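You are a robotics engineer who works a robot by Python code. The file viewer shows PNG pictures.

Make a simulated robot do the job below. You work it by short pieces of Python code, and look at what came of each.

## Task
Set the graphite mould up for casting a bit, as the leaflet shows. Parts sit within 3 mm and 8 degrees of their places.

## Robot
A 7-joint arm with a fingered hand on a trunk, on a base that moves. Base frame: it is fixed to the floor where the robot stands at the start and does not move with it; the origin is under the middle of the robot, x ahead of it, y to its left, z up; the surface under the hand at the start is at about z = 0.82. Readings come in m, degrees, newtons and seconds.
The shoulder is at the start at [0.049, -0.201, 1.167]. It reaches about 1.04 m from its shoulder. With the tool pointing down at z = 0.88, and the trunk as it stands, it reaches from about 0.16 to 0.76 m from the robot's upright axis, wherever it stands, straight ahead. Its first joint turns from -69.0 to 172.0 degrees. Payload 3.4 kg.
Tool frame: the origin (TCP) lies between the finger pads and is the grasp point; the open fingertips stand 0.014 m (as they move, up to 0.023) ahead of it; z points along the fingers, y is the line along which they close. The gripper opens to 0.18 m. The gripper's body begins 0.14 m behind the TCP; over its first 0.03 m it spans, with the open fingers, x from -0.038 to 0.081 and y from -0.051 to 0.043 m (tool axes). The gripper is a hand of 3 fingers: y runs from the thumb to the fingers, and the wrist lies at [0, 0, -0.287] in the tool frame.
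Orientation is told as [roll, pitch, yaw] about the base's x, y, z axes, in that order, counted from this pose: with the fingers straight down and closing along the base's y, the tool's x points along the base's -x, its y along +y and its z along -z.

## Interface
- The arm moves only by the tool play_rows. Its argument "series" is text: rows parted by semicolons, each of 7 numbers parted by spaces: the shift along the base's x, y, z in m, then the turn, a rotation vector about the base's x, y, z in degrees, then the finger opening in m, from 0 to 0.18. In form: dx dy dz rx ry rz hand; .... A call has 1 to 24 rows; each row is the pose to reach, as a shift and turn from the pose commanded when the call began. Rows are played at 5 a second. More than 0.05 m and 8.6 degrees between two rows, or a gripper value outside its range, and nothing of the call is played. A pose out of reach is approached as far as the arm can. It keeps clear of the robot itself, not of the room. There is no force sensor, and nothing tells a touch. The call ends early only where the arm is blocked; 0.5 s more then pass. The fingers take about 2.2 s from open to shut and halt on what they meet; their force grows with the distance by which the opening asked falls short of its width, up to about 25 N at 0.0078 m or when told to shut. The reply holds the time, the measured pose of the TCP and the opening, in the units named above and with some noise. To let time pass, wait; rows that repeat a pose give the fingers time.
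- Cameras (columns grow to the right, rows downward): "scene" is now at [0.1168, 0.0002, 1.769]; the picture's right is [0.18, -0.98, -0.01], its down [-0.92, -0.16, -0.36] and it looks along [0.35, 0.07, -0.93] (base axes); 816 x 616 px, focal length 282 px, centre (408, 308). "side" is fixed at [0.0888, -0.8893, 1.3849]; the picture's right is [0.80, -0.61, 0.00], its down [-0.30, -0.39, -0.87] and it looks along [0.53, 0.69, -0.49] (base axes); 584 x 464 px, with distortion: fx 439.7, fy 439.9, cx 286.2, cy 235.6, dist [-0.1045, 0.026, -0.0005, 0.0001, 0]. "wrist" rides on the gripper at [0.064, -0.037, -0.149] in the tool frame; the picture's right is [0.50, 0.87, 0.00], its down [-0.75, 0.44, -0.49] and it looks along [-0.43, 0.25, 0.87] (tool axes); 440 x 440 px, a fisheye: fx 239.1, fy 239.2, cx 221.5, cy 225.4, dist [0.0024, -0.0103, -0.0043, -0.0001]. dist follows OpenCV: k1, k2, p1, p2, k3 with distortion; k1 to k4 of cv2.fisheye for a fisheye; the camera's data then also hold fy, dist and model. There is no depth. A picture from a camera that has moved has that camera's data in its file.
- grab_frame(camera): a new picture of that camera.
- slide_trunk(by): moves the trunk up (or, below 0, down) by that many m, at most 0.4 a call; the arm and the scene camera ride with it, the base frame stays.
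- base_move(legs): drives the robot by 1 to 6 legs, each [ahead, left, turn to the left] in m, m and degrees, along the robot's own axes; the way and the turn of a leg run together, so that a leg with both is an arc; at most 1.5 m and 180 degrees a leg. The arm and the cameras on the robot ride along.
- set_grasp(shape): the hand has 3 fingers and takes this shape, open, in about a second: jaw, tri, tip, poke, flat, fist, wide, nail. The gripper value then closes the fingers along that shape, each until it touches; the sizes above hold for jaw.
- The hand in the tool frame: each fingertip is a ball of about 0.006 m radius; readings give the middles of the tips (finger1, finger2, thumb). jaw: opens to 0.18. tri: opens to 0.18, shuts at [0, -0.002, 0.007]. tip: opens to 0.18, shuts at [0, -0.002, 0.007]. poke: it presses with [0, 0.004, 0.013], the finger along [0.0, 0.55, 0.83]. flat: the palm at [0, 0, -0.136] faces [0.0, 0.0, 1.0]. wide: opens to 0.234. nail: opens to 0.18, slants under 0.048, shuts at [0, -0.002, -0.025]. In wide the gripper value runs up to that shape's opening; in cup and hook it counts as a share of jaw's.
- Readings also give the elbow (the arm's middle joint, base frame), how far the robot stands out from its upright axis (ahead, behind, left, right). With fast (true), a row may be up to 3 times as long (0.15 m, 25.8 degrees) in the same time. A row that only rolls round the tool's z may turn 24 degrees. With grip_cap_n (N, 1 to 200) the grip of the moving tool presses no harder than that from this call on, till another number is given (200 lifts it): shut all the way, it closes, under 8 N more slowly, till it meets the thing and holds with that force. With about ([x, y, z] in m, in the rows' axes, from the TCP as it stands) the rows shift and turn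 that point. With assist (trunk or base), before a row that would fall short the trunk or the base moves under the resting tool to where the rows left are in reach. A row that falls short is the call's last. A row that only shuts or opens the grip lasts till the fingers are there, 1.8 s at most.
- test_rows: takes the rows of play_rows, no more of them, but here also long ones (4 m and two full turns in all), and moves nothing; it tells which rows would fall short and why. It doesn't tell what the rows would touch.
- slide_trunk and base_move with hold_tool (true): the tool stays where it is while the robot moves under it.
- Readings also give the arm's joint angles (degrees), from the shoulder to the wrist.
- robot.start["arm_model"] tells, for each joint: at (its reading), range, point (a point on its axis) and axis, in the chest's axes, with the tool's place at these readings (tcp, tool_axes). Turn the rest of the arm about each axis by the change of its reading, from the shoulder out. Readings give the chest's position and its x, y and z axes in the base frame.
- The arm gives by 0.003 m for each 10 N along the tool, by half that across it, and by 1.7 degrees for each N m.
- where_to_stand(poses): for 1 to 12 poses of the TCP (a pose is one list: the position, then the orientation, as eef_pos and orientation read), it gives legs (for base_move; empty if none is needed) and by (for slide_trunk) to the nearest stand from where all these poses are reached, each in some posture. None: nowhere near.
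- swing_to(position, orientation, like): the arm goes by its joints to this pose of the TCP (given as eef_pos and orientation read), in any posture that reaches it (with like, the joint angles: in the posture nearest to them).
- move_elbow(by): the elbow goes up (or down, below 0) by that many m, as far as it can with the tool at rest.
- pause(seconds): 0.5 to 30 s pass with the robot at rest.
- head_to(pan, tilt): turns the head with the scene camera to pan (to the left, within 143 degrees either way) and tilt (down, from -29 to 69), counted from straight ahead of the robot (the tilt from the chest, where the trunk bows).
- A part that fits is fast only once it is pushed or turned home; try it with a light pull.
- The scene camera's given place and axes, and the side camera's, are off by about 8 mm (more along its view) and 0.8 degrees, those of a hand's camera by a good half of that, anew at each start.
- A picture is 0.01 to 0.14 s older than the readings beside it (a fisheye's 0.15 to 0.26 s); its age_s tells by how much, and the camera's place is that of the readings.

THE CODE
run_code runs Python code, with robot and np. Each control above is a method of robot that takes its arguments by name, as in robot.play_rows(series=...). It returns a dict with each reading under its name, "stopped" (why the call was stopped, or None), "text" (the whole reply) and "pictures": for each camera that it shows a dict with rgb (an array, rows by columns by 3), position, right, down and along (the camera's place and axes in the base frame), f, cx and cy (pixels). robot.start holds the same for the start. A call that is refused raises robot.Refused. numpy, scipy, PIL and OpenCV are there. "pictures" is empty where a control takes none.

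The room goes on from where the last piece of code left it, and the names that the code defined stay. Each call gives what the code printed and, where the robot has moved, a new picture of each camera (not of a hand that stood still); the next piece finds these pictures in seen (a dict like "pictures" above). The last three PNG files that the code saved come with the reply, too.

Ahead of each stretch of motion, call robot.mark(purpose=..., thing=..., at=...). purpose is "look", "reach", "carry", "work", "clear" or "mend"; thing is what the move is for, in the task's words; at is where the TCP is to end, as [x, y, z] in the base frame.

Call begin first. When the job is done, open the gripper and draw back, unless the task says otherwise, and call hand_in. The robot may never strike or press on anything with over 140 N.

Request:
begin()

```text
The code runs in /workdir/runs/start0.
t: 0.0
eef_pos: [0.3727, -0.4558, 1.1554]
orientation: [0.1, 0.2, 0.0]
width: 0.1799
shape: jaw
fingertips: [[0.0831, 0.0486, 0.0072], [-0.0825, 0.0483, 0.0074], [0.0007, -0.0959, 0.007]]
joint angles: [19.1, 119.7, 1.9, 97.9, -58.7, 101.3, 97.8]
elbow: [0.0337, -0.5338, 1.3609]
trunk travel left (down, up): [-0.275, 0.267]
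robot x, y, heading: [-0.0001, 0.002, -0.0]
stands out: [0.466, 0.256, 0.237, 0.618]
chest position: [0.0304, -0.0072, 1.1684]
chest axes: [[0.9952, 0.0006, -0.0976], [0.0, 1.0, 0.0059], [0.0976, -0.0059, 0.9952]]
head pan, tilt: [10.2, 68.8]
at 0 s; pictures: scene, wrist, side
```

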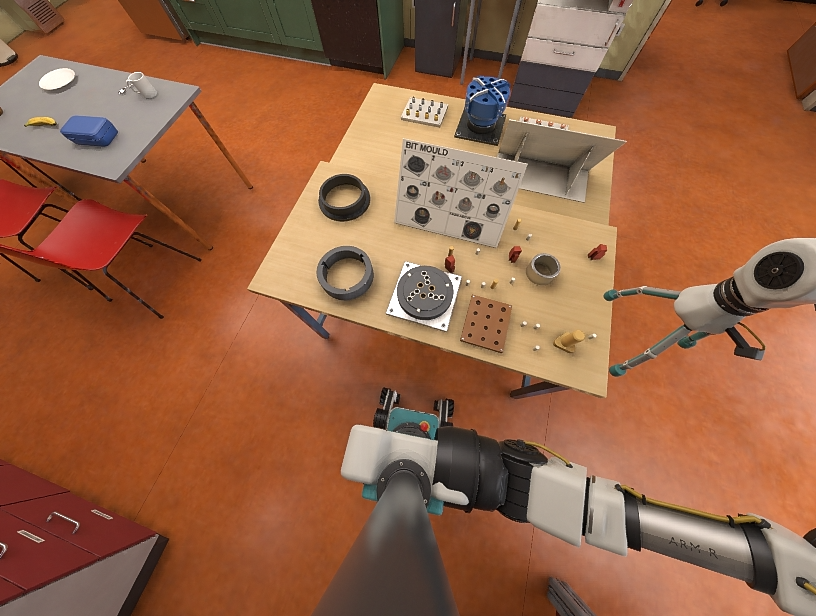

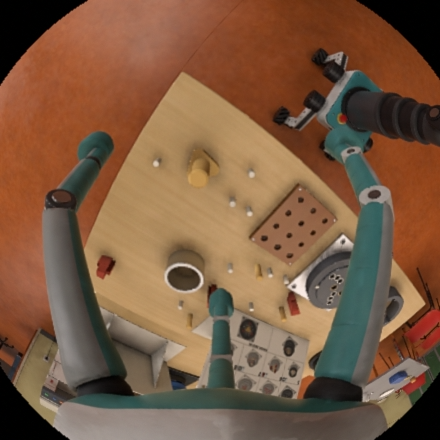

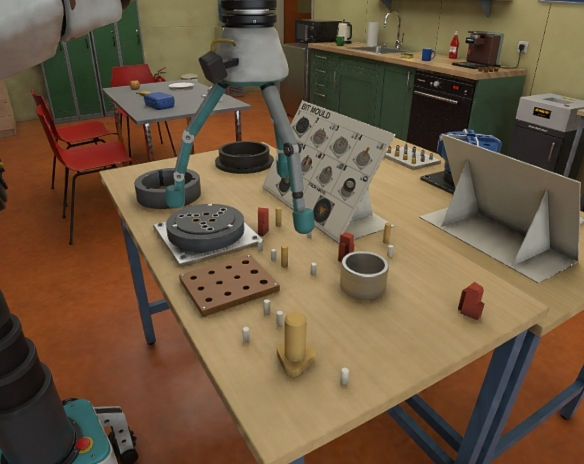

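```python
from PIL import Image
import cv2, os
print(os.getcwd())
print(robot.start.keys())
P=robot.start['pictures']
for k,v in P.items():
    print(k,{a:(b if a!='rgb' else b.shape) for a,b in v.items()})
print(robot.start['arm_model'])
def crop(p,box,s,name):
    im=Image.fromarray(p['rgb'] if isinstance(p,dict) else p).crop(box)
    im=im.resize((int(im.width*s),int(im.height*s)),Image.BICUBIC); im.save(name); return im
crop(P['scene'],(385,130,535,255),7,'a.png')
crop(P['scene'],(300,215,620,375),4,'b.png')
crop(P['side'],(130,90,500,400),3,'c.png')
```

```text
/workdir/runs/start0
dict_keys(['stopped', 'text', 't', 'eef_pos', 'orientation', 'width', 'shape', 'fingertips', 'joint angles', 'elbow', 'trunk travel left (down, up)', 'robot x, y, heading', 'stands out', 'chest position', 'chest axes', 'head pan, tilt', 'pictures', 'arm_model'])
scene {'position': array([1.168e-01, 2.000e-04, 1.769e+00]), 'right': array([ 0.1776, -0.9841, -0.0061]), 'down': array([-0.9179, -0.1634, -0.3617]), 'along': array([ 0.3549,  0.0699, -0.9323]), 'f': 281.7, 'cx': 408.0, 'cy': 308.0, 'age_s': 0.074, 'rgb': (616, 816, 3)}
wrist {'position': array([ 0.3104, -0.4936,  1.3025]), 'right': array([-0.5011,  0.8654,  0.0021]), 'down': array([0.7544, 0.4357, 0.491 ]), 'along': array([ 0.424 ,  0.2476, -0.8712]), 'f': 239.1, 'cx': 221.5, 'cy': 225.4, 'fy': 239.2, 'dist': array([ 0.0024, -0.0103, -0.0043, -0.0001]), 'model': 'fisheye', 'age_s': 0.25, 'rgb': (440, 440, 3)}
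side {'position': array([ 0.0888, -0.8893,  1.3849]), 'right': array([ 0.7951, -0.6065,  0.    ]), 'down': array([-0.2958, -0.3879, -0.8729]), 'along': array([ 0.5294,  0.6941, -0.4878]), 'f': 439.7, 'cx': 286.2, 'cy': 235.6, 'fy': 439.9, 'dist': array([-1.045e-01,  2.600e-02, -5.000e-04,  1.000e-04,  0.000e+00]), 'model': 'radial', 'age_s': 0.082, 'rgb': (464, 584, 3)}
{'at': [19.15, 119.73, 1.88, 97.9, -58.72, 101.26, 97.84], 'range': [[-66.0, 170.0], [-23.0, 147.0], [-147.0, 147.0], [2.0, 144.0], [-164.0, 164.0], [-115.0, 115.0], [-172.0, 172.0]], 'point': [[0.0177, -0.1192, 0.0011], [0.0177, -0.1941, 0.0016], [-0.0012, -0.294, 0.0562], [-0.0154, -0.5266, 0.1951], [0.0912, -0.5385, 0.2445], [0.3112, -0.4398, 0.3124], [0.3166, -0.4404, 0.2576]], 'axis': [[-0.0006, -1.0, 0.0059], [-0.9441, -0.0014, -0.3297], [-0.164, -0.8656, 0.4732], [-0.3168, 0.5005, 0.8057], [0.9479, 0.1366, 0.2878], [-0.1354, 0.9905, -0.024], [0.0978, -0.0108, -0.9952]], 'slides': [False, False, False, False, False, False, False], 'tcp': [0.3393, -0.4429, 0.0266], 'tool_axes': [[-0.9952, -0.0007, -0.0978], [0.0003, 0.9999, -0.0108], [0.0978, -0.0108, -0.9952]]}
at 0 s; pictures: a.png, b.png, c.png
```

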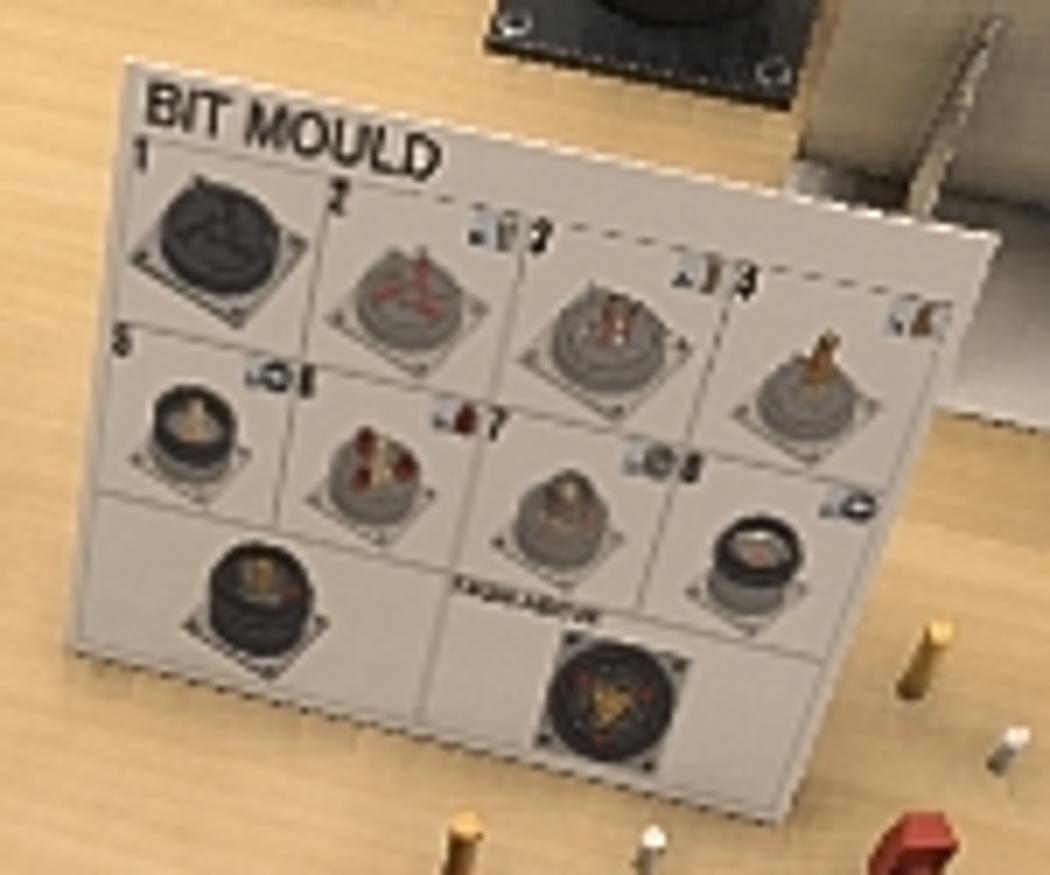

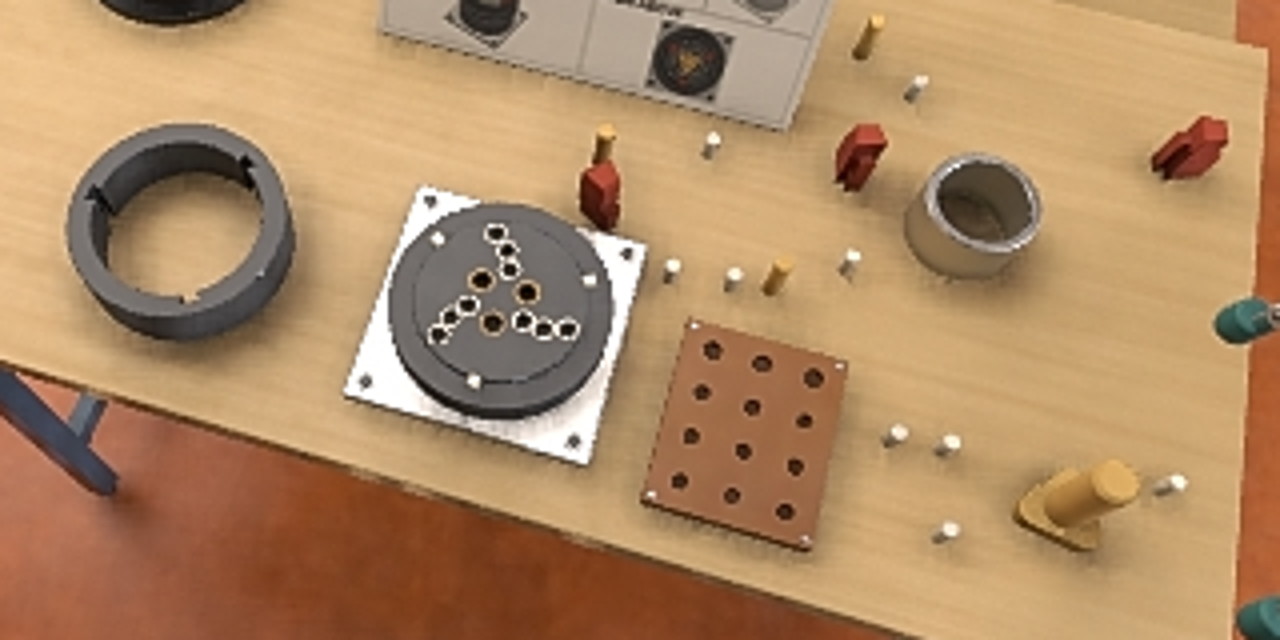

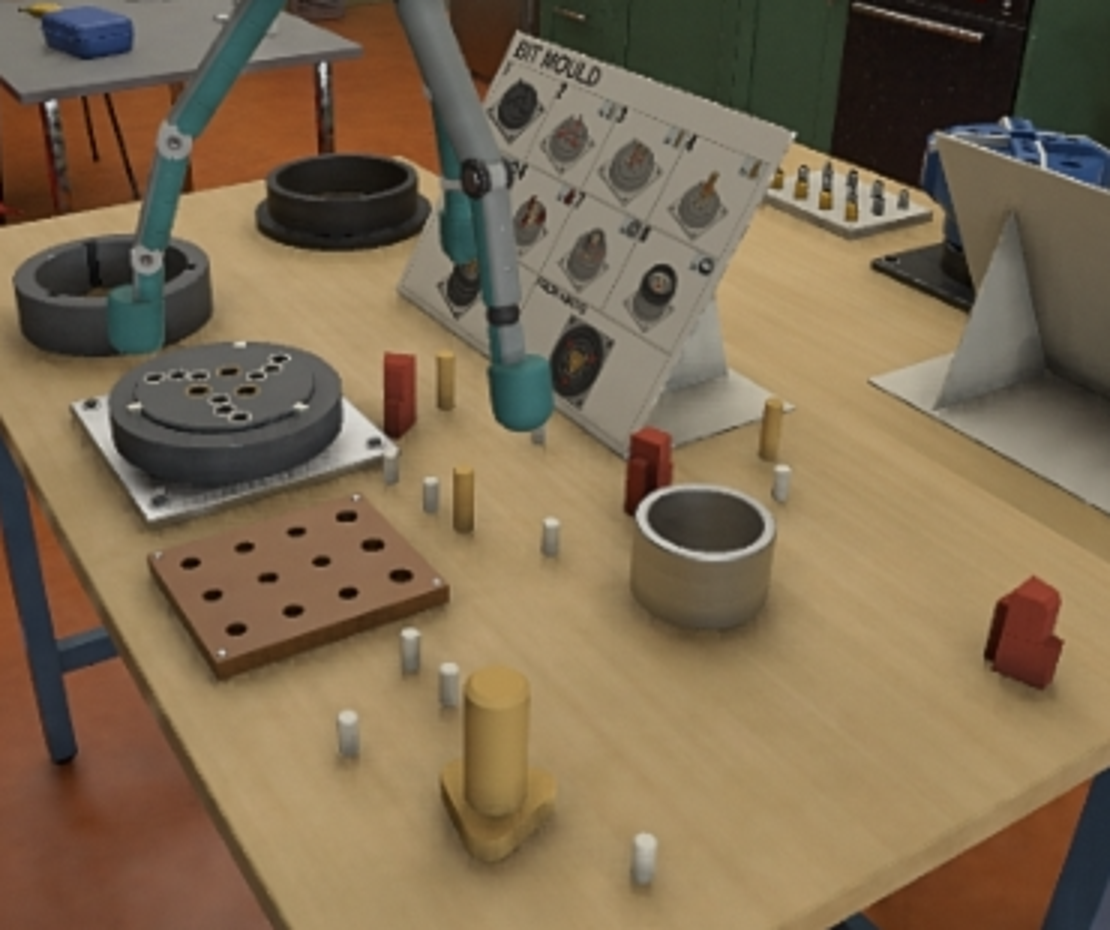

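```python
r=robot.grab_frame(camera='scene'); print(r.keys()); print(r['text'])
def avg(cam,n=8):
    fs=[robot.grab_frame(camera=cam)['pictures'][cam] for i in range(n)]
    p=dict(fs[-1]); p['rgb']=np.mean([f['rgb'].astype(np.float32) for f in fs],0).round().astype(np.uint8)
    p['f32']=np.mean([f['rgb'].astype(np.float32) for f in fs],0)
    return p
S0=avg('scene'); D0=avg('side'); W0=avg('wrist')
def crop(p,box,s,name):
    im=Image.fromarray(p['rgb'] if isinstance(p,dict) else p).crop(box)
    im=im.resize((int(im.width*s),int(im.height*s)),Image.LANCZOS); im.save(name); return im
crop(S0,(390,135,530,250),9,'a.png')
crop(D0,(255,95,405,245),7,'b.png')
crop(W0,(80,130,400,410),4,'c.png')
```

```text
dict_keys(['stopped', 'text', 'taken', 'pictures'])
taken
at 0 s; pictures: a.png, b.png, c.png
```

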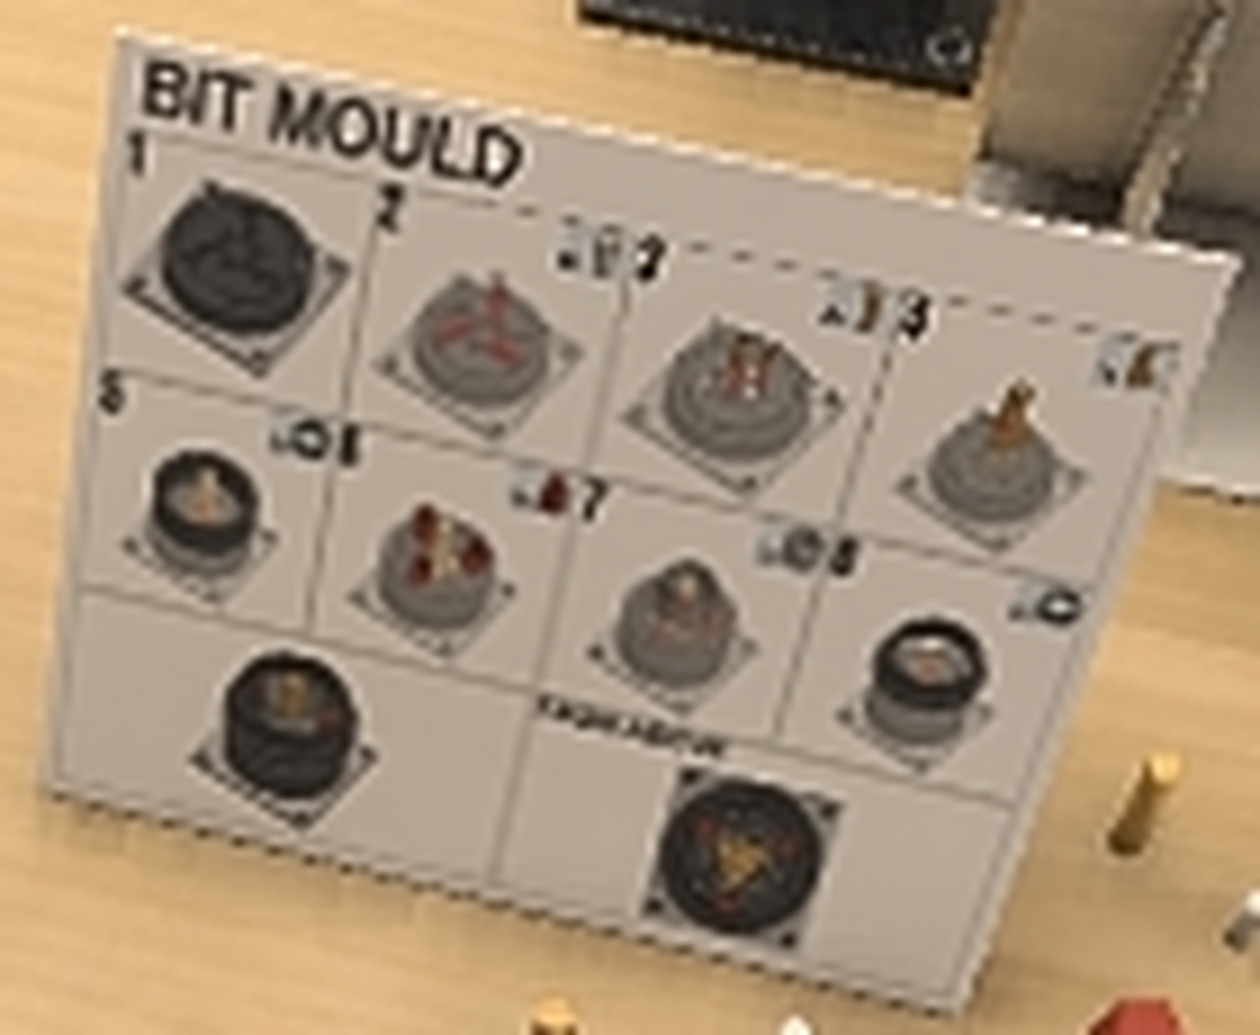

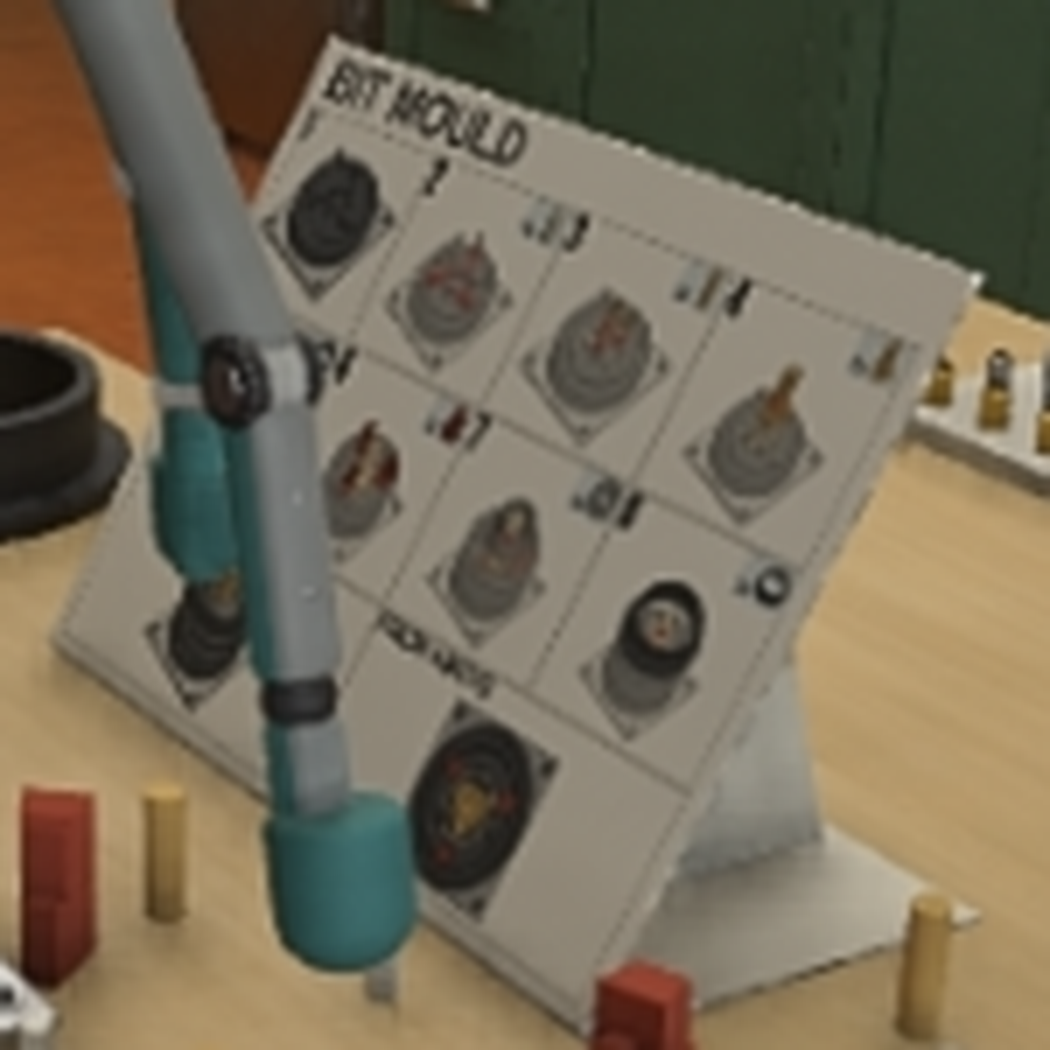

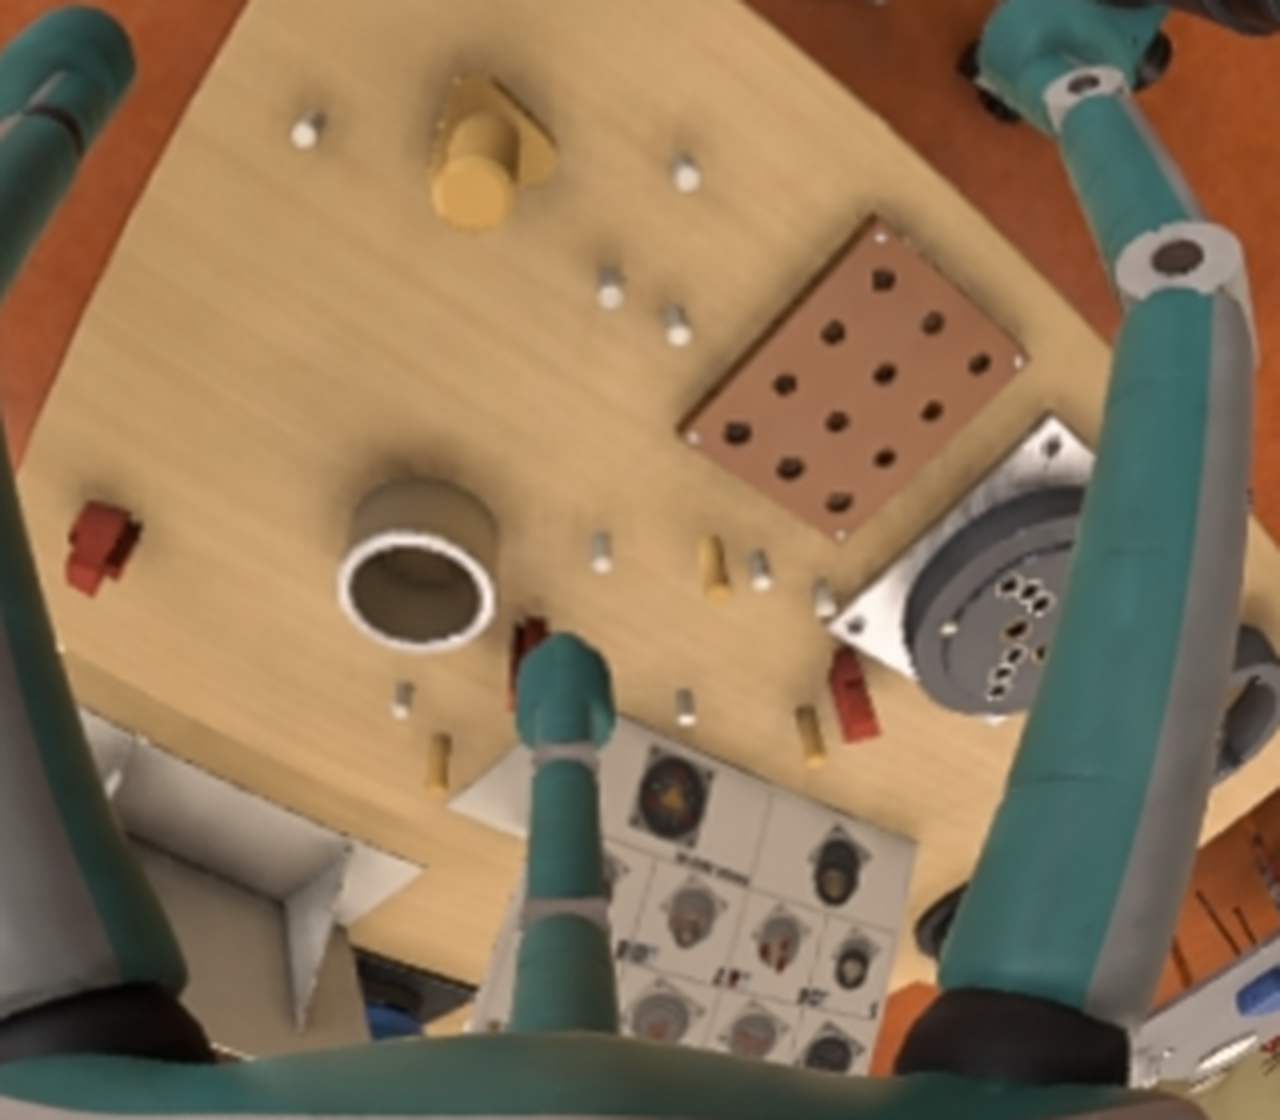

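```python
from scipy.spatial.transform import Rotation as Rot
from scipy.optimize import least_squares
import pickle
np.set_printoptions(precision=4,suppress=True,linewidth=160)
def camR(p):
    R=np.array([p['right'],p['down'],p['along']],float)
    u,s,vt=np.linalg.svd(R); return u@vt
def proj_c(p,Xc):
    Xc=np.atleast_2d(Xc); m=p.get('model'); fx=p['f']; fy=p.get('fy',fx)
    if m=='fisheye':
        r=np.hypot(Xc[:,0],Xc[:,1]); th=np.arctan2(r,Xc[:,2]); k=p['dist']
        td=th*(1+k[0]*th**2+k[1]*th**4+k[2]*th**6+k[3]*th**8); s=td/np.maximum(r,1e-12)
        x=Xc[:,0]*s;y=Xc[:,1]*s
    else:
        x=Xc[:,0]/Xc[:,2];y=Xc[:,1]/Xc[:,2]
        if m=='radial':
            k1,k2,p1,p2,k3=p['dist']; r2=x*x+y*y; d=1+k1*r2+k2*r2**2+k3*r2**3
            x,y=x*d+2*p1*x*y+p2*(r2+2*x*x), y*d+p1*(r2+2*y*y)+2*p2*x*y
    return np.c_[fx*x+p['cx'],fy*y+p['cy']]
def proj(p,X):
    return proj_c(p,(np.atleast_2d(X)-p['position'])@camR(p).T)
def ray_c(p,uv):
    uv=np.atleast_2d(np.array(uv,float)); m=p.get('model'); fx=p['f']; fy=p.get('fy',fx)
    x=(uv[:,0]-p['cx'])/fx; y=(uv[:,1]-p['cy'])/fy
    if m=='fisheye':
        td=np.hypot(x,y); th=td.copy(); k=p['dist']
        for i in range(20): th=td/(1+k[0]*th**2+k[1]*th**4+k[2]*th**6+k[3]*th**8)
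        s=np.sin(th)/np.maximum(td,1e-12); return np.c_[x*s,y*s,np.cos(th)]
    if m=='radial':
        K=np.array([[fx,0,p['cx']],[0,fy,p['cy']],[0,0,1]])
        q=cv2.undistortPoints(uv.reshape(-1,1,2),K,np.array(p['dist'])).reshape(-1,2); x,y=q[:,0],q[:,1]
    d=np.c_[x,y,np.ones_like(x)]; return d/np.linalg.norm(d,axis=1,keepdims=True)
def ray(p,uv): return ray_c(p,uv)@camR(p)
def onz(p,uv,z):
    d=ray(p,uv); return p['position']+d*((z-p['position'][2])/d[:,2])[:,None]
def tri(obs):
    A=np.zeros((3,3));b=np.zeros(3)
    for p,uv in obs:
        d=ray(p,uv)[0]; M=np.eye(3)-np.outer(d,d); A+=M; b+=M@p['position']
    return np.linalg.solve(A,b)
def gcrop(p,box,s,name,step=10,pts=None):
    a=p['rgb'] if isinstance(p,dict) else p
    im=np.array(Image.fromarray(a).crop(box).resize((int((box[2]-box[0])*s),int((box[3]-box[1])*s)),Image.BICUBIC))
    if step:
      for x in range(-(-box[0]//step)*step,box[2],step):
        X=int((x-box[0]+.5)*s); cv2.line(im,(X,0),(X,8),(0,255,255),1); cv2.putText(im,str(x),(X-12,20),0,.38,(0,0,255),1)
      for y in range(-(-box[1]//step)*step,box[3],step):
        Y=int((y-box[1]+.5)*s); cv2.line(im,(0,Y),(8,Y),(0,255,255),1); cv2.putText(im,str(y),(10,Y+4),0,.38,(0,0,255),1)
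    if pts is not None:
        for u,v in np.atleast_2d(pts):
            if np.isfinite(u+v): cv2.circle(im,(int((u-box[0]+.5)*s),int((v-box[1]+.5)*s)),1,(0,255,0),-1)
    if name: Image.fromarray(im).save(name)
    return im
gcrop(S0,(380,235,520,360),9,'a.png')
gcrop(D0,(145,190,325,330),7,'b.png')
gcrop(D0,(230,210,500,400),5,'c.png')
```

```text
at 0 s; pictures: a.png, b.png, c.png
```

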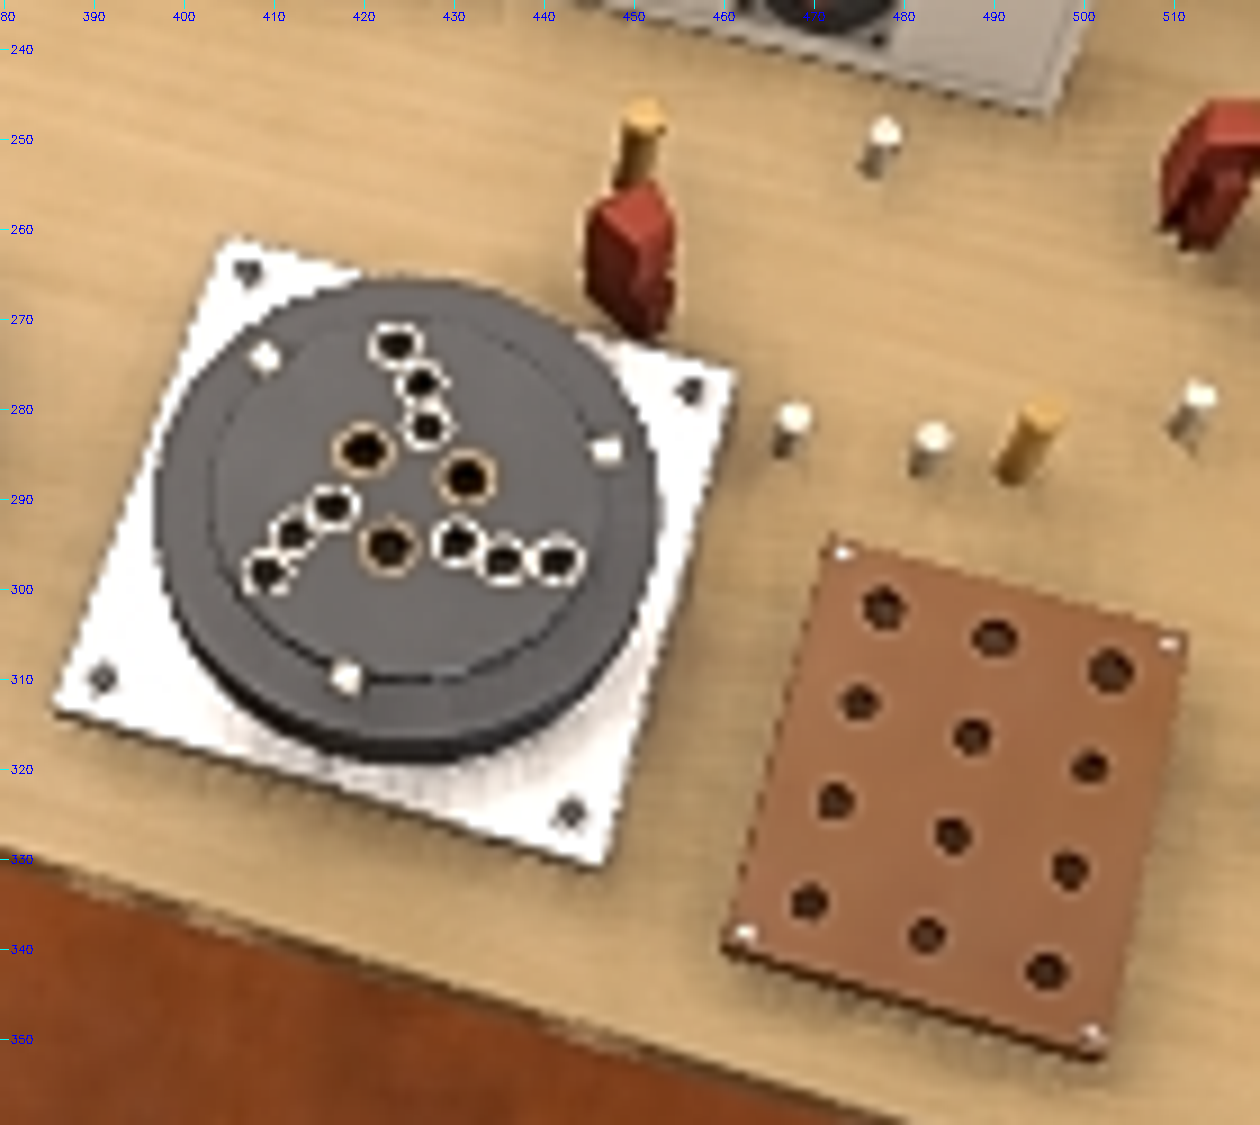

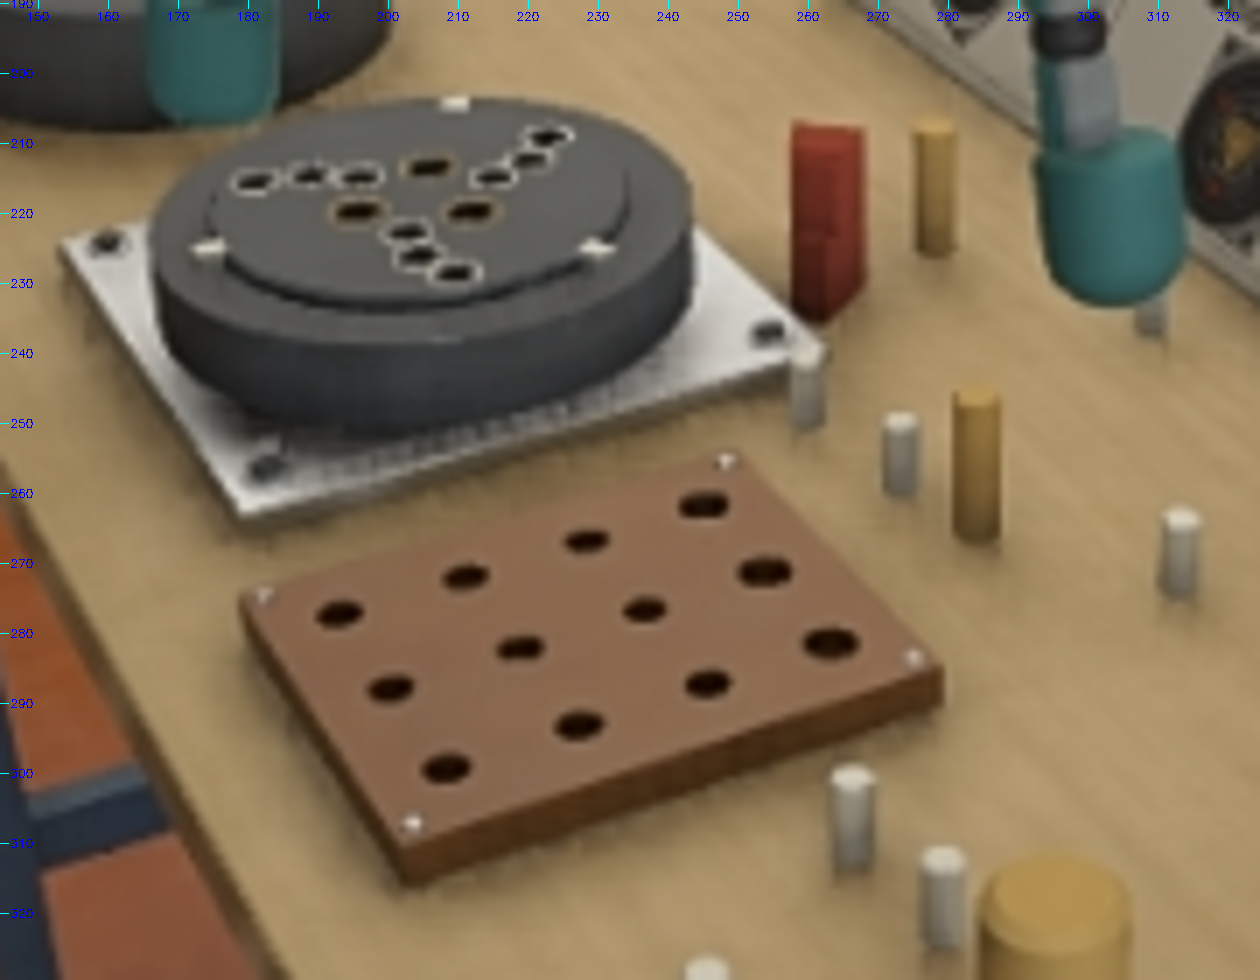

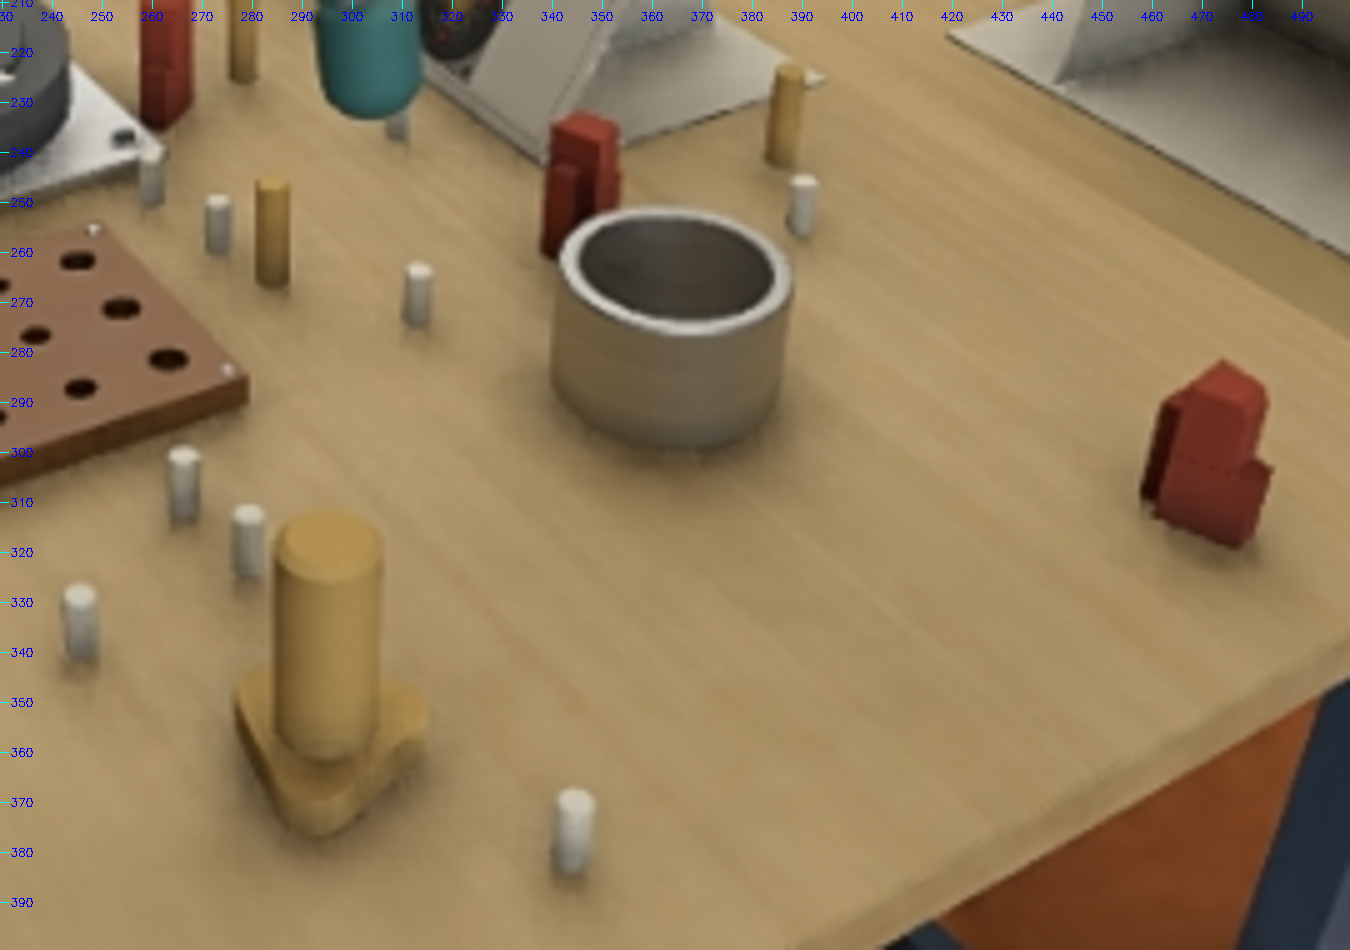

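```python
from scipy import ndimage as ndi
def gray(p):
    a=p.get('f32',p['rgb']).astype(np.float32); return a.mean(2)
def blob(p,uv,r=3,dark=True,ry=None,it=4,ch=None):
    g=gray(p) if ch is None else p.get('f32',p['rgb']).astype(np.float32)[:,:,ch]
    u,v=uv; ry=ry or r
    for _ in range(it):
        xs=np.linspace(-r,r,41); ys=np.linspace(-ry,ry,41); X,Y=np.meshgrid(xs,ys); m=(X/r)**2+(Y/ry)**2<=1
        a=ndi.map_coordinates(g,[v+Y,u+X],order=1)
        if not dark: a=-a
        ring=m&((X/r)**2+(Y/ry)**2>0.7)
        lo=a[m].min(); hi=np.percentile(a[ring],25)
        w=np.clip((hi-a)/(hi-lo+1e-6)-0.2,0,1)*m
        if w.sum()==0: break
        u+= (w*X).sum()/w.sum(); v+=(w*Y).sum()/w.sum()
    return np.array([u,v])
def fc(box,s,pts): return [(box[0]+x/s-.5,box[1]+y/s-.5) for x,y in pts]
# rack holes: rows from far(+x) to near, left(+y) to right
rs=fc((380,235),9,[(884,607),(994,638),(1111,670),(859,702),(972,735),(1089,766),(835,801),(952,835),(1069,870),(809,901),(926,936),(1046,971)])
rd=fc((145,190),7,[(703,504),(764,571),(830,643),(587,541),(645,609),(708,683),(465,577),(520,648),(579,725),(339,613),(391,688),(446,768)])
rw=fc((80,130),4,[(838,501),(790,467),(737,433),(884,457),(836,421),(785,384),(931,410),(884,373),(832,332),(979,363),(932,322),(883,279)])
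O={}
for i in range(12):
    O['r%d'%i]={'S0':blob(S0,rs[i],4),'D0':blob(D0,rd[i],6,ry=4),'W0':blob(W0,rw[i],5)}
# mould holes: a = far blade, b = left-near, c = right ; 0 inner..2 outer ; g gold
ms=fc((380,235),9,[(427,427),(421,383),(396,344),(332,506),(294,535),(266,572),(457,541),(503,559),(555,560),(363,450),(388,547),(466,479)])
md=fc((145,190),7,[(493,177),(528,160),(547,137),(359,178),(311,175),(255,181),(407,232),(418,256),(455,273),(428,167),(357,212),(470,212)])
HN=['a0','a1','a2','b0','b1','b2','c0','c1','c2','gab','gbc','gca']
for n,a,b in zip(HN,ms,md):
    O[n]={'S0':blob(S0,a,2.3),'D0':blob(D0,b,3,ry=1.6)}
for n,a,b in zip(['ka','kb','kc'],fc((380,235),9,[(265,357),(346,677),(606,449)]),fc((145,190),7,[(455,103),(208,248),(596,247)])):
    O[n]={'S0':blob(S0,a,3,False),'D0':blob(D0,b,4,False,ry=2.5)}
pins={'w0':((794,415),(807,357),(825,607)),'w1':((933,436),(900,420),(761,577)),'w2':((1201,394),(1182,518),(601,561)),'w3':((885,131),None,(686,715)),
 'g0':((1041,413),(976,396),(717,591)),'g1':((643,115),(935,126),(815,759))}
for n,(a,b,c) in pins.items():
    O[n]={'S0':np.array(fc((380,235),9,[a])[0]),'W0':np.array(fc((80,130),4,[c])[0])}
    if b: O[n]['D0']=np.array(fc((145,190),7,[b])[0])
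pins={'w4':((921,81),(803,182),(401,709)),'w5':((899,431),(184,456),(609,296)),'w6':((952,441),(249,514),(678,334)),'w7':((951,528),(80,594),(686,179)),'w8':((1177,482),(576,799),(304,134)),
 'g2':((877,21),(790,71),(437,786)),'core':((1118,482),(330,543),(471,194)),'blank':((984,203),(676,270),(416,590))}
for n,(a,b,c) in pins.items():
    O[n]={'S0':np.array(fc((300,215),4,[a])[0]),'D0':np.array(fc((230,210),5,[b])[0]),'W0':np.array(fc((80,130),4,[c])[0])}
V={'S0':S0,'D0':D0,'W0':W0}
X0={}
for n,o in O.items():
    X=tri([(V[k],uv) for k,uv in o.items()]); X0[n]=X
    print(n,X,[ (k,(proj(V[k],X)[0]-uv).round(1)) for k,uv in o.items()])
```

```text
r0 [ 0.5268 -0.1701  0.8465] [('S0', array([0.1, 1.8])), ('D0', array([2.2, 1. ])), ('W0', array([1.3, 2.5]))]
r1 [ 0.5212 -0.2141  0.8471] [('S0', array([0.1, 1.9])), ('D0', array([2.3, 0.8])), ('W0', array([1.3, 2.5]))]
r2 [ 0.5149 -0.2587  0.8487] [('S0', array([0. , 1.7])), ('D0', array([2.3, 0.4])), ('W0', array([1.2, 2.1]))]
r3 [ 0.4858 -0.1653  0.846 ] [('S0', array([0.2, 1.7])), ('D0', array([2.4, 1.2])), ('W0', array([1.6, 2.5]))]
r4 [ 0.4801 -0.2091  0.8465] [('S0', array([0.2, 1.6])), ('D0', array([2.3, 1. ])), ('W0', array([1.6, 2.4]))]
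r5 [ 0.4744 -0.2536  0.8482] [('S0', array([0.1, 1.7])), ('D0', array([2.4, 0.5])), ('W0', array([1.4, 2. ]))]
r6 [ 0.445  -0.1601  0.8457] [('S0', array([0.3, 1.6])), ('D0', array([2.4, 1.3])), ('W0', array([1.8, 2.4]))]
r7 [ 0.4393 -0.2046  0.8471] [('S0', array([0.3, 1.5])), ('D0', array([2.4, 1. ])), ('W0', array([1.8, 2.1]))]
r8 [ 0.4334 -0.2486  0.848 ] [('S0', array([0.2, 1.4])), ('D0', array([2.5, 0.7])), ('W0', array([1.8, 1.7]))]
r9 [ 0.4042 -0.1545  0.8453] [('S0', array([0.3, 1.5])), ('D0', array([2.5, 1.4])), ('W0', array([2.1, 2.2]))]
r10 [ 0.3991 -0.1988  0.846 ] [('S0', array([0.3, 1.5])), ('D0', array([2.7, 1.1])), ('W0', array([2.1, 2. ]))]
r11 [ 0.3931 -0.2432  0.8473] [('S0', array([0.3, 1.4])), ('D0', array([2.7, 0.8])), ('W0', array([2. , 1.6]))]
a0 [0.5565 0.0191 0.8858] [('S0', array([-0.4,  1. ])), ('D0', array([ 1.2, -0.8]))]
a1 [0.5745 0.0244 0.8854] [('S0', array([-0.4,  1. ])), ('D0', array([ 1.3, -0.9]))]
a2 [0.5894 0.0366 0.8857] [('S0', array([-0.4,  1.1])), ('D0', array([ 1.2, -0.9]))]
b0 [0.5173 0.0495 0.8852] [('S0', array([-0.3,  0.9])), ('D0', array([ 1.1, -0.7]))]
b1 [0.5035 0.0621 0.8852] [('S0', array([-0.3,  0.9])), ('D0', array([ 1.1, -0.7]))]
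b2 [0.4852 0.0696 0.8854] [('S0', array([-0.4,  1. ])), ('D0', array([ 1.2, -0.7]))]
c0 [0.5112 0.0003 0.885 ] [('S0', array([-0.3,  0.9])), ('D0', array([ 1.1, -0.7]))]
c1 [ 0.5064 -0.0176  0.885 ] [('S0', array([-0.4,  1. ])), ('D0', array([ 1.2, -0.8]))]
c2 [ 0.5095 -0.038   0.8854] [('S0', array([-0.4,  0.9])), ('D0', array([ 1.2, -0.8]))]
gab [0.5425 0.0416 0.8852] [('S0', array([-0.4,  1.1])), ('D0', array([ 1.3, -0.8]))]
gbc [0.5048 0.026  0.885 ] [('S0', array([-0.4,  1. ])), ('D0', array([ 1.2, -0.8]))]
gca [0.5376 0.001  0.8852] [('S0', array([-0.4,  1. ])), ('D0', array([ 1.3, -0.8]))]
ka [0.577 0.086 0.885] [('S0', array([-0.3,  0.7])), ('D0', array([ 0.8, -0.6]))]
kb [0.4499 0.0326 0.8848] [('S0', array([-0.3,  0.9])), ('D0', array([ 1.1, -0.7]))]
kc [ 0.5586 -0.0505  0.8854] [('S0', array([-0.4,  1.1])), ('D0', array([ 1.4, -0.9]))]
w0 [ 0.5978 -0.1258  0.8549] [('S0', array([0. , 2.3])), ('W0', array([1.3, 3.7])), ('D0', array([2.2, 1.7]))]
w1 [ 0.5969 -0.1813  0.8563] [('S0', array([0.1, 2.5])), ('W0', array([1.4, 4.2])), ('D0', array([2.2, 1.9]))]
w2 [ 0.6317 -0.2826  0.8594] [('S0', array([-0.4,  2.6])), ('W0', array([0.2, 3.6])), ('D0', array([1.8, 0.7]))]
w3 [ 0.7431 -0.148   0.8429] [('S0', array([-1. ,  2.4])), ('W0', array([-1.8,  2.7]))]
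g0 [ 0.6018 -0.2166  0.8812] [('S0', array([0.1, 2.3])), ('W0', array([1.4, 3.8])), ('D0', array([2.2, 1.6]))]
g1 [ 0.7103 -0.0471  0.8787] [('S0', array([-0.2,  2.3])), ('W0', array([1. , 3.8])), ('D0', array([1.8, 2.1]))]
w4 [ 0.8266 -0.3336  0.8593] [('S0', array([-1.4,  3.1])), ('D0', array([1.7, 0.3])), ('W0', array([-0.8,  3.5]))]
w5 [ 0.4753 -0.3443  0.8559] [('S0', array([4.3, 2.7])), ('D0', array([7.8, 5.8])), ('W0', array([11.6,  7.6]))]
w6 [ 0.4698 -0.3578  0.8704] [('S0', array([-3.2,  1.1])), ('D0', array([-3.4, -7.2])), ('W0', array([-9.2, -3.9]))]
w7 [ 0.3986 -0.3723  0.8621] [('S0', array([0.1, 1.4])), ('D0', array([ 2.9, -0.4])), ('W0', array([1.6, 0.8]))]
w8 [ 0.4687 -0.5491  0.8655] [('S0', array([-1.2,  1.4])), ('D0', array([ 1.8, -2.1])), ('W0', array([-1.2, -0.1]))]
g2 [ 0.871  -0.2825  0.8815] [('S0', array([-1.3,  3.1])), ('D0', array([1.4, 0.8])), ('W0', array([-0.8,  3.7]))]
core [ 0.4347 -0.4663  0.932 ] [('S0', array([-0.6,  1.5])), ('D0', array([ 2.3, -1.5])), ('W0', array([-0. ,  0.5]))]
blank [ 0.6848 -0.3812  0.8904] [('S0', array([-1. ,  2.7])), ('D0', array([1.3, 0.2])), ('W0', array([-0.9,  3.5]))]
at 0 s; pictures: none, as the robot has not moved
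```

```python
O['w5']['W0'],O['w6']['W0']=O['w6']['W0'],O['w5']['W0']
def kind(k): return k[0]
def corr(p,c):
    q=dict(p); R=camR(p)
    q['position']=p['position']+R.T@c[:3]
    R2=Rot.from_rotvec(c[3:6]).as_matrix().T@R
    q['right'],q['down'],q['along']=R2
    return q
def grp(n):
    if n[0]=='r' and n[1:].isdigit(): return 'rack'
    if n in HN: return 'mould'
    if n[0]=='w' and n[1:].isdigit(): return 'wtop'
    if n[0]=='g' and n[1:].isdigit(): return 'gtop'
    return n
CAL={'S':np.zeros(6),'D':np.zeros(6),'W':np.zeros(6)}
def BA(O,V,sig={'S':.3,'D':.3,'W':.3},vsig=(0.0003,0.001),fixed={},verbose=True):
    names=[n for n in O if len(O[n])>=2 or grp(n)!=n]; gs=sorted(set(grp(n) for n in names))
    views=sorted(set(k for n in names for k in O[n]))
    x0=[CAL['S'],CAL['D'],CAL['W'],np.zeros(6*len(views))]
    x0+=[np.array([X0[n][:2] for n in names]).ravel(),np.array([np.mean([X0[n][2] for n in names if grp(n)==g]) for g in gs])]
    x0=np.concatenate(x0); nv=len(views); gi=np.array([gs.index(grp(n)) for n in names])
    idx={k:[i for i,n in enumerate(names) if k in O[n]] for k in views}
    uv={k:np.array([O[names[i]][k] for i in idx[k]]) for k in views}
    def un(x):
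        C={'S':x[:6],'D':x[6:12],'W':x[12:18]}; dv=x[18:18+6*nv].reshape(-1,6)
        xy=x[18+6*nv:18+6*nv+2*len(names)].reshape(-1,2); z=x[18+6*nv+2*len(names):]
        return C,dv,np.c_[xy,z[gi]]
    def f(x):
        C,dv,X=un(x); r=[]
        for j,k in enumerate(views):
            q=corr(corr(V[k],C[k[0]]),dv[j]); r.append(((proj(q,X[idx[k]])-uv[k])/sig[k[0]]).ravel())
            s=vsig if k[0]!='D' else (1e-5,1e-5)
            r.append(dv[j]/np.r_[[s[0]]*3,[s[1]]*3])
            for Xf,uf in fixed.get(k,[]): r.append((proj(q,Xf)[0]-uf)/0.7)
        for k,(a,b) in {'S':(.006,.009),'D':(.006,.009),'W':(.003,.005)}.items():
            r.append(C[k]/np.array([a,a,1.5*a,b,b,b]))
        return np.concatenate(r)
    s=least_squares(f,x0,loss='soft_l1',x_scale=1e-3)
    C,dv,X=un(s.x)
    for k in C: CAL[k]=C[k].copy()
    for n,x in zip(names,X): X0[n]=x.copy()
    out={}
    for j,k in enumerate(views):
        q=corr(corr(V[k],C[k[0]]),dv[j]); out[k]=q; e=proj(q,X[idx[k]])-uv[k]
        if verbose: print(k,'rms',np.sqrt((e**2).mean()).round(2),'worst',names[idx[k][np.abs(e).max(1).argmax()]],np.abs(e).max().round(1),'dv',(dv[j]*1000).round(1))
    if verbose:
        for k in C: print(k,(C[k][:3]*1000).round(1),np.degrees(C[k][3:]).round(2))
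    return out
VC=BA(O,V)
for n in X0: print(n,X0[n])
ft=np.array(robot.start['fingertips'])
def Rtool(o): return Rot.from_euler('xyz',o,degrees=True).as_matrix()@np.diag([-1.,1,-1])
tips=robot.start['eef_pos']+ft@Rtool(robot.start['orientation']).T
gcrop(S0,(590,270,720,390),8,'a.png',pts=proj(VC['S0'],tips))
gcrop(D0,(150,130,330,250),6,'b.png',pts=proj(VC['D0'],tips))
gcrop(W0,(40,110,400,340),3,'c.png',pts=proj(VC['W0'],tips))
```

```text
D0 rms 0.1 worst g0 0.3 dv [ 0.  0. -0. -0. -0. -0.]
S0 rms 0.12 worst g0 0.4 dv [ 0.  -0.   0.  -0.  -0.1  0. ]
W0 rms 0.27 worst w1 1.2 dv [ 0.   0.  -0.  -0.2  0.   0.1]
S [ 1.  -2.3  5.8] [-0.25 -0.9   0.05]
D [ 9.2  6.8 -1.3] [-0.17 -0.12 -0.08]
W [ 2.4  0.2 -3.7] [-0.65  0.01  0.14]
r0 [ 0.5373 -0.1556  0.826 ]
r1 [ 0.5319 -0.2006  0.826 ]
r2 [ 0.5261 -0.2461  0.826 ]
r3 [ 0.495  -0.1508  0.826 ]
r4 [ 0.4894 -0.1957  0.826 ]
r5 [ 0.4841 -0.2409  0.826 ]
r6 [ 0.4528 -0.1457  0.826 ]
r7 [ 0.4475 -0.1907  0.826 ]
r8 [ 0.4418 -0.2358  0.826 ]
r9 [ 0.4107 -0.1402  0.826 ]
r10 [ 0.4055 -0.1854  0.826 ]
r11 [ 0.3999 -0.2305  0.826 ]
a0 [0.5664 0.0335 0.8628]
a1 [0.5845 0.0387 0.8628]
a2 [0.5998 0.0514 0.8628]
b0 [0.5261 0.0643 0.8628]
b1 [0.512  0.0771 0.8628]
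b2 [0.4933 0.0849 0.8628]
c0 [0.52   0.0139 0.8628]
c1 [ 0.515  -0.0044  0.8628]
c2 [ 0.5185 -0.025   0.8628]
gab [0.5517 0.0561 0.8628]
gbc [0.5132 0.0401 0.8628]
gca [0.5469 0.0147 0.8628]
ka [0.5874 0.1018 0.8624]
kb [0.4572 0.0468 0.8627]
kc [ 0.5685 -0.0376  0.8626]
w0 [ 0.609  -0.1116  0.8374]
w1 [ 0.6095 -0.1673  0.8374]
w2 [ 0.6465 -0.271   0.8374]
w3 [ 0.7482 -0.1343  0.8374]
g0 [ 0.6141 -0.204   0.8626]
g1 [ 0.7237 -0.0315  0.8626]
w4 [ 0.8469 -0.324   0.8374]
w5 [ 0.4843 -0.3182  0.8374]
w6 [ 0.4835 -0.363   0.8374]
w7 [ 0.4066 -0.363   0.8374]
w8 [ 0.4811 -0.5467  0.8374]
g2 [ 0.8907 -0.2722  0.8626]
core [ 0.4448 -0.4608  0.9081]
blank [ 0.7023 -0.373   0.8682]
at 0 s; pictures: a.png, b.png, c.png
```

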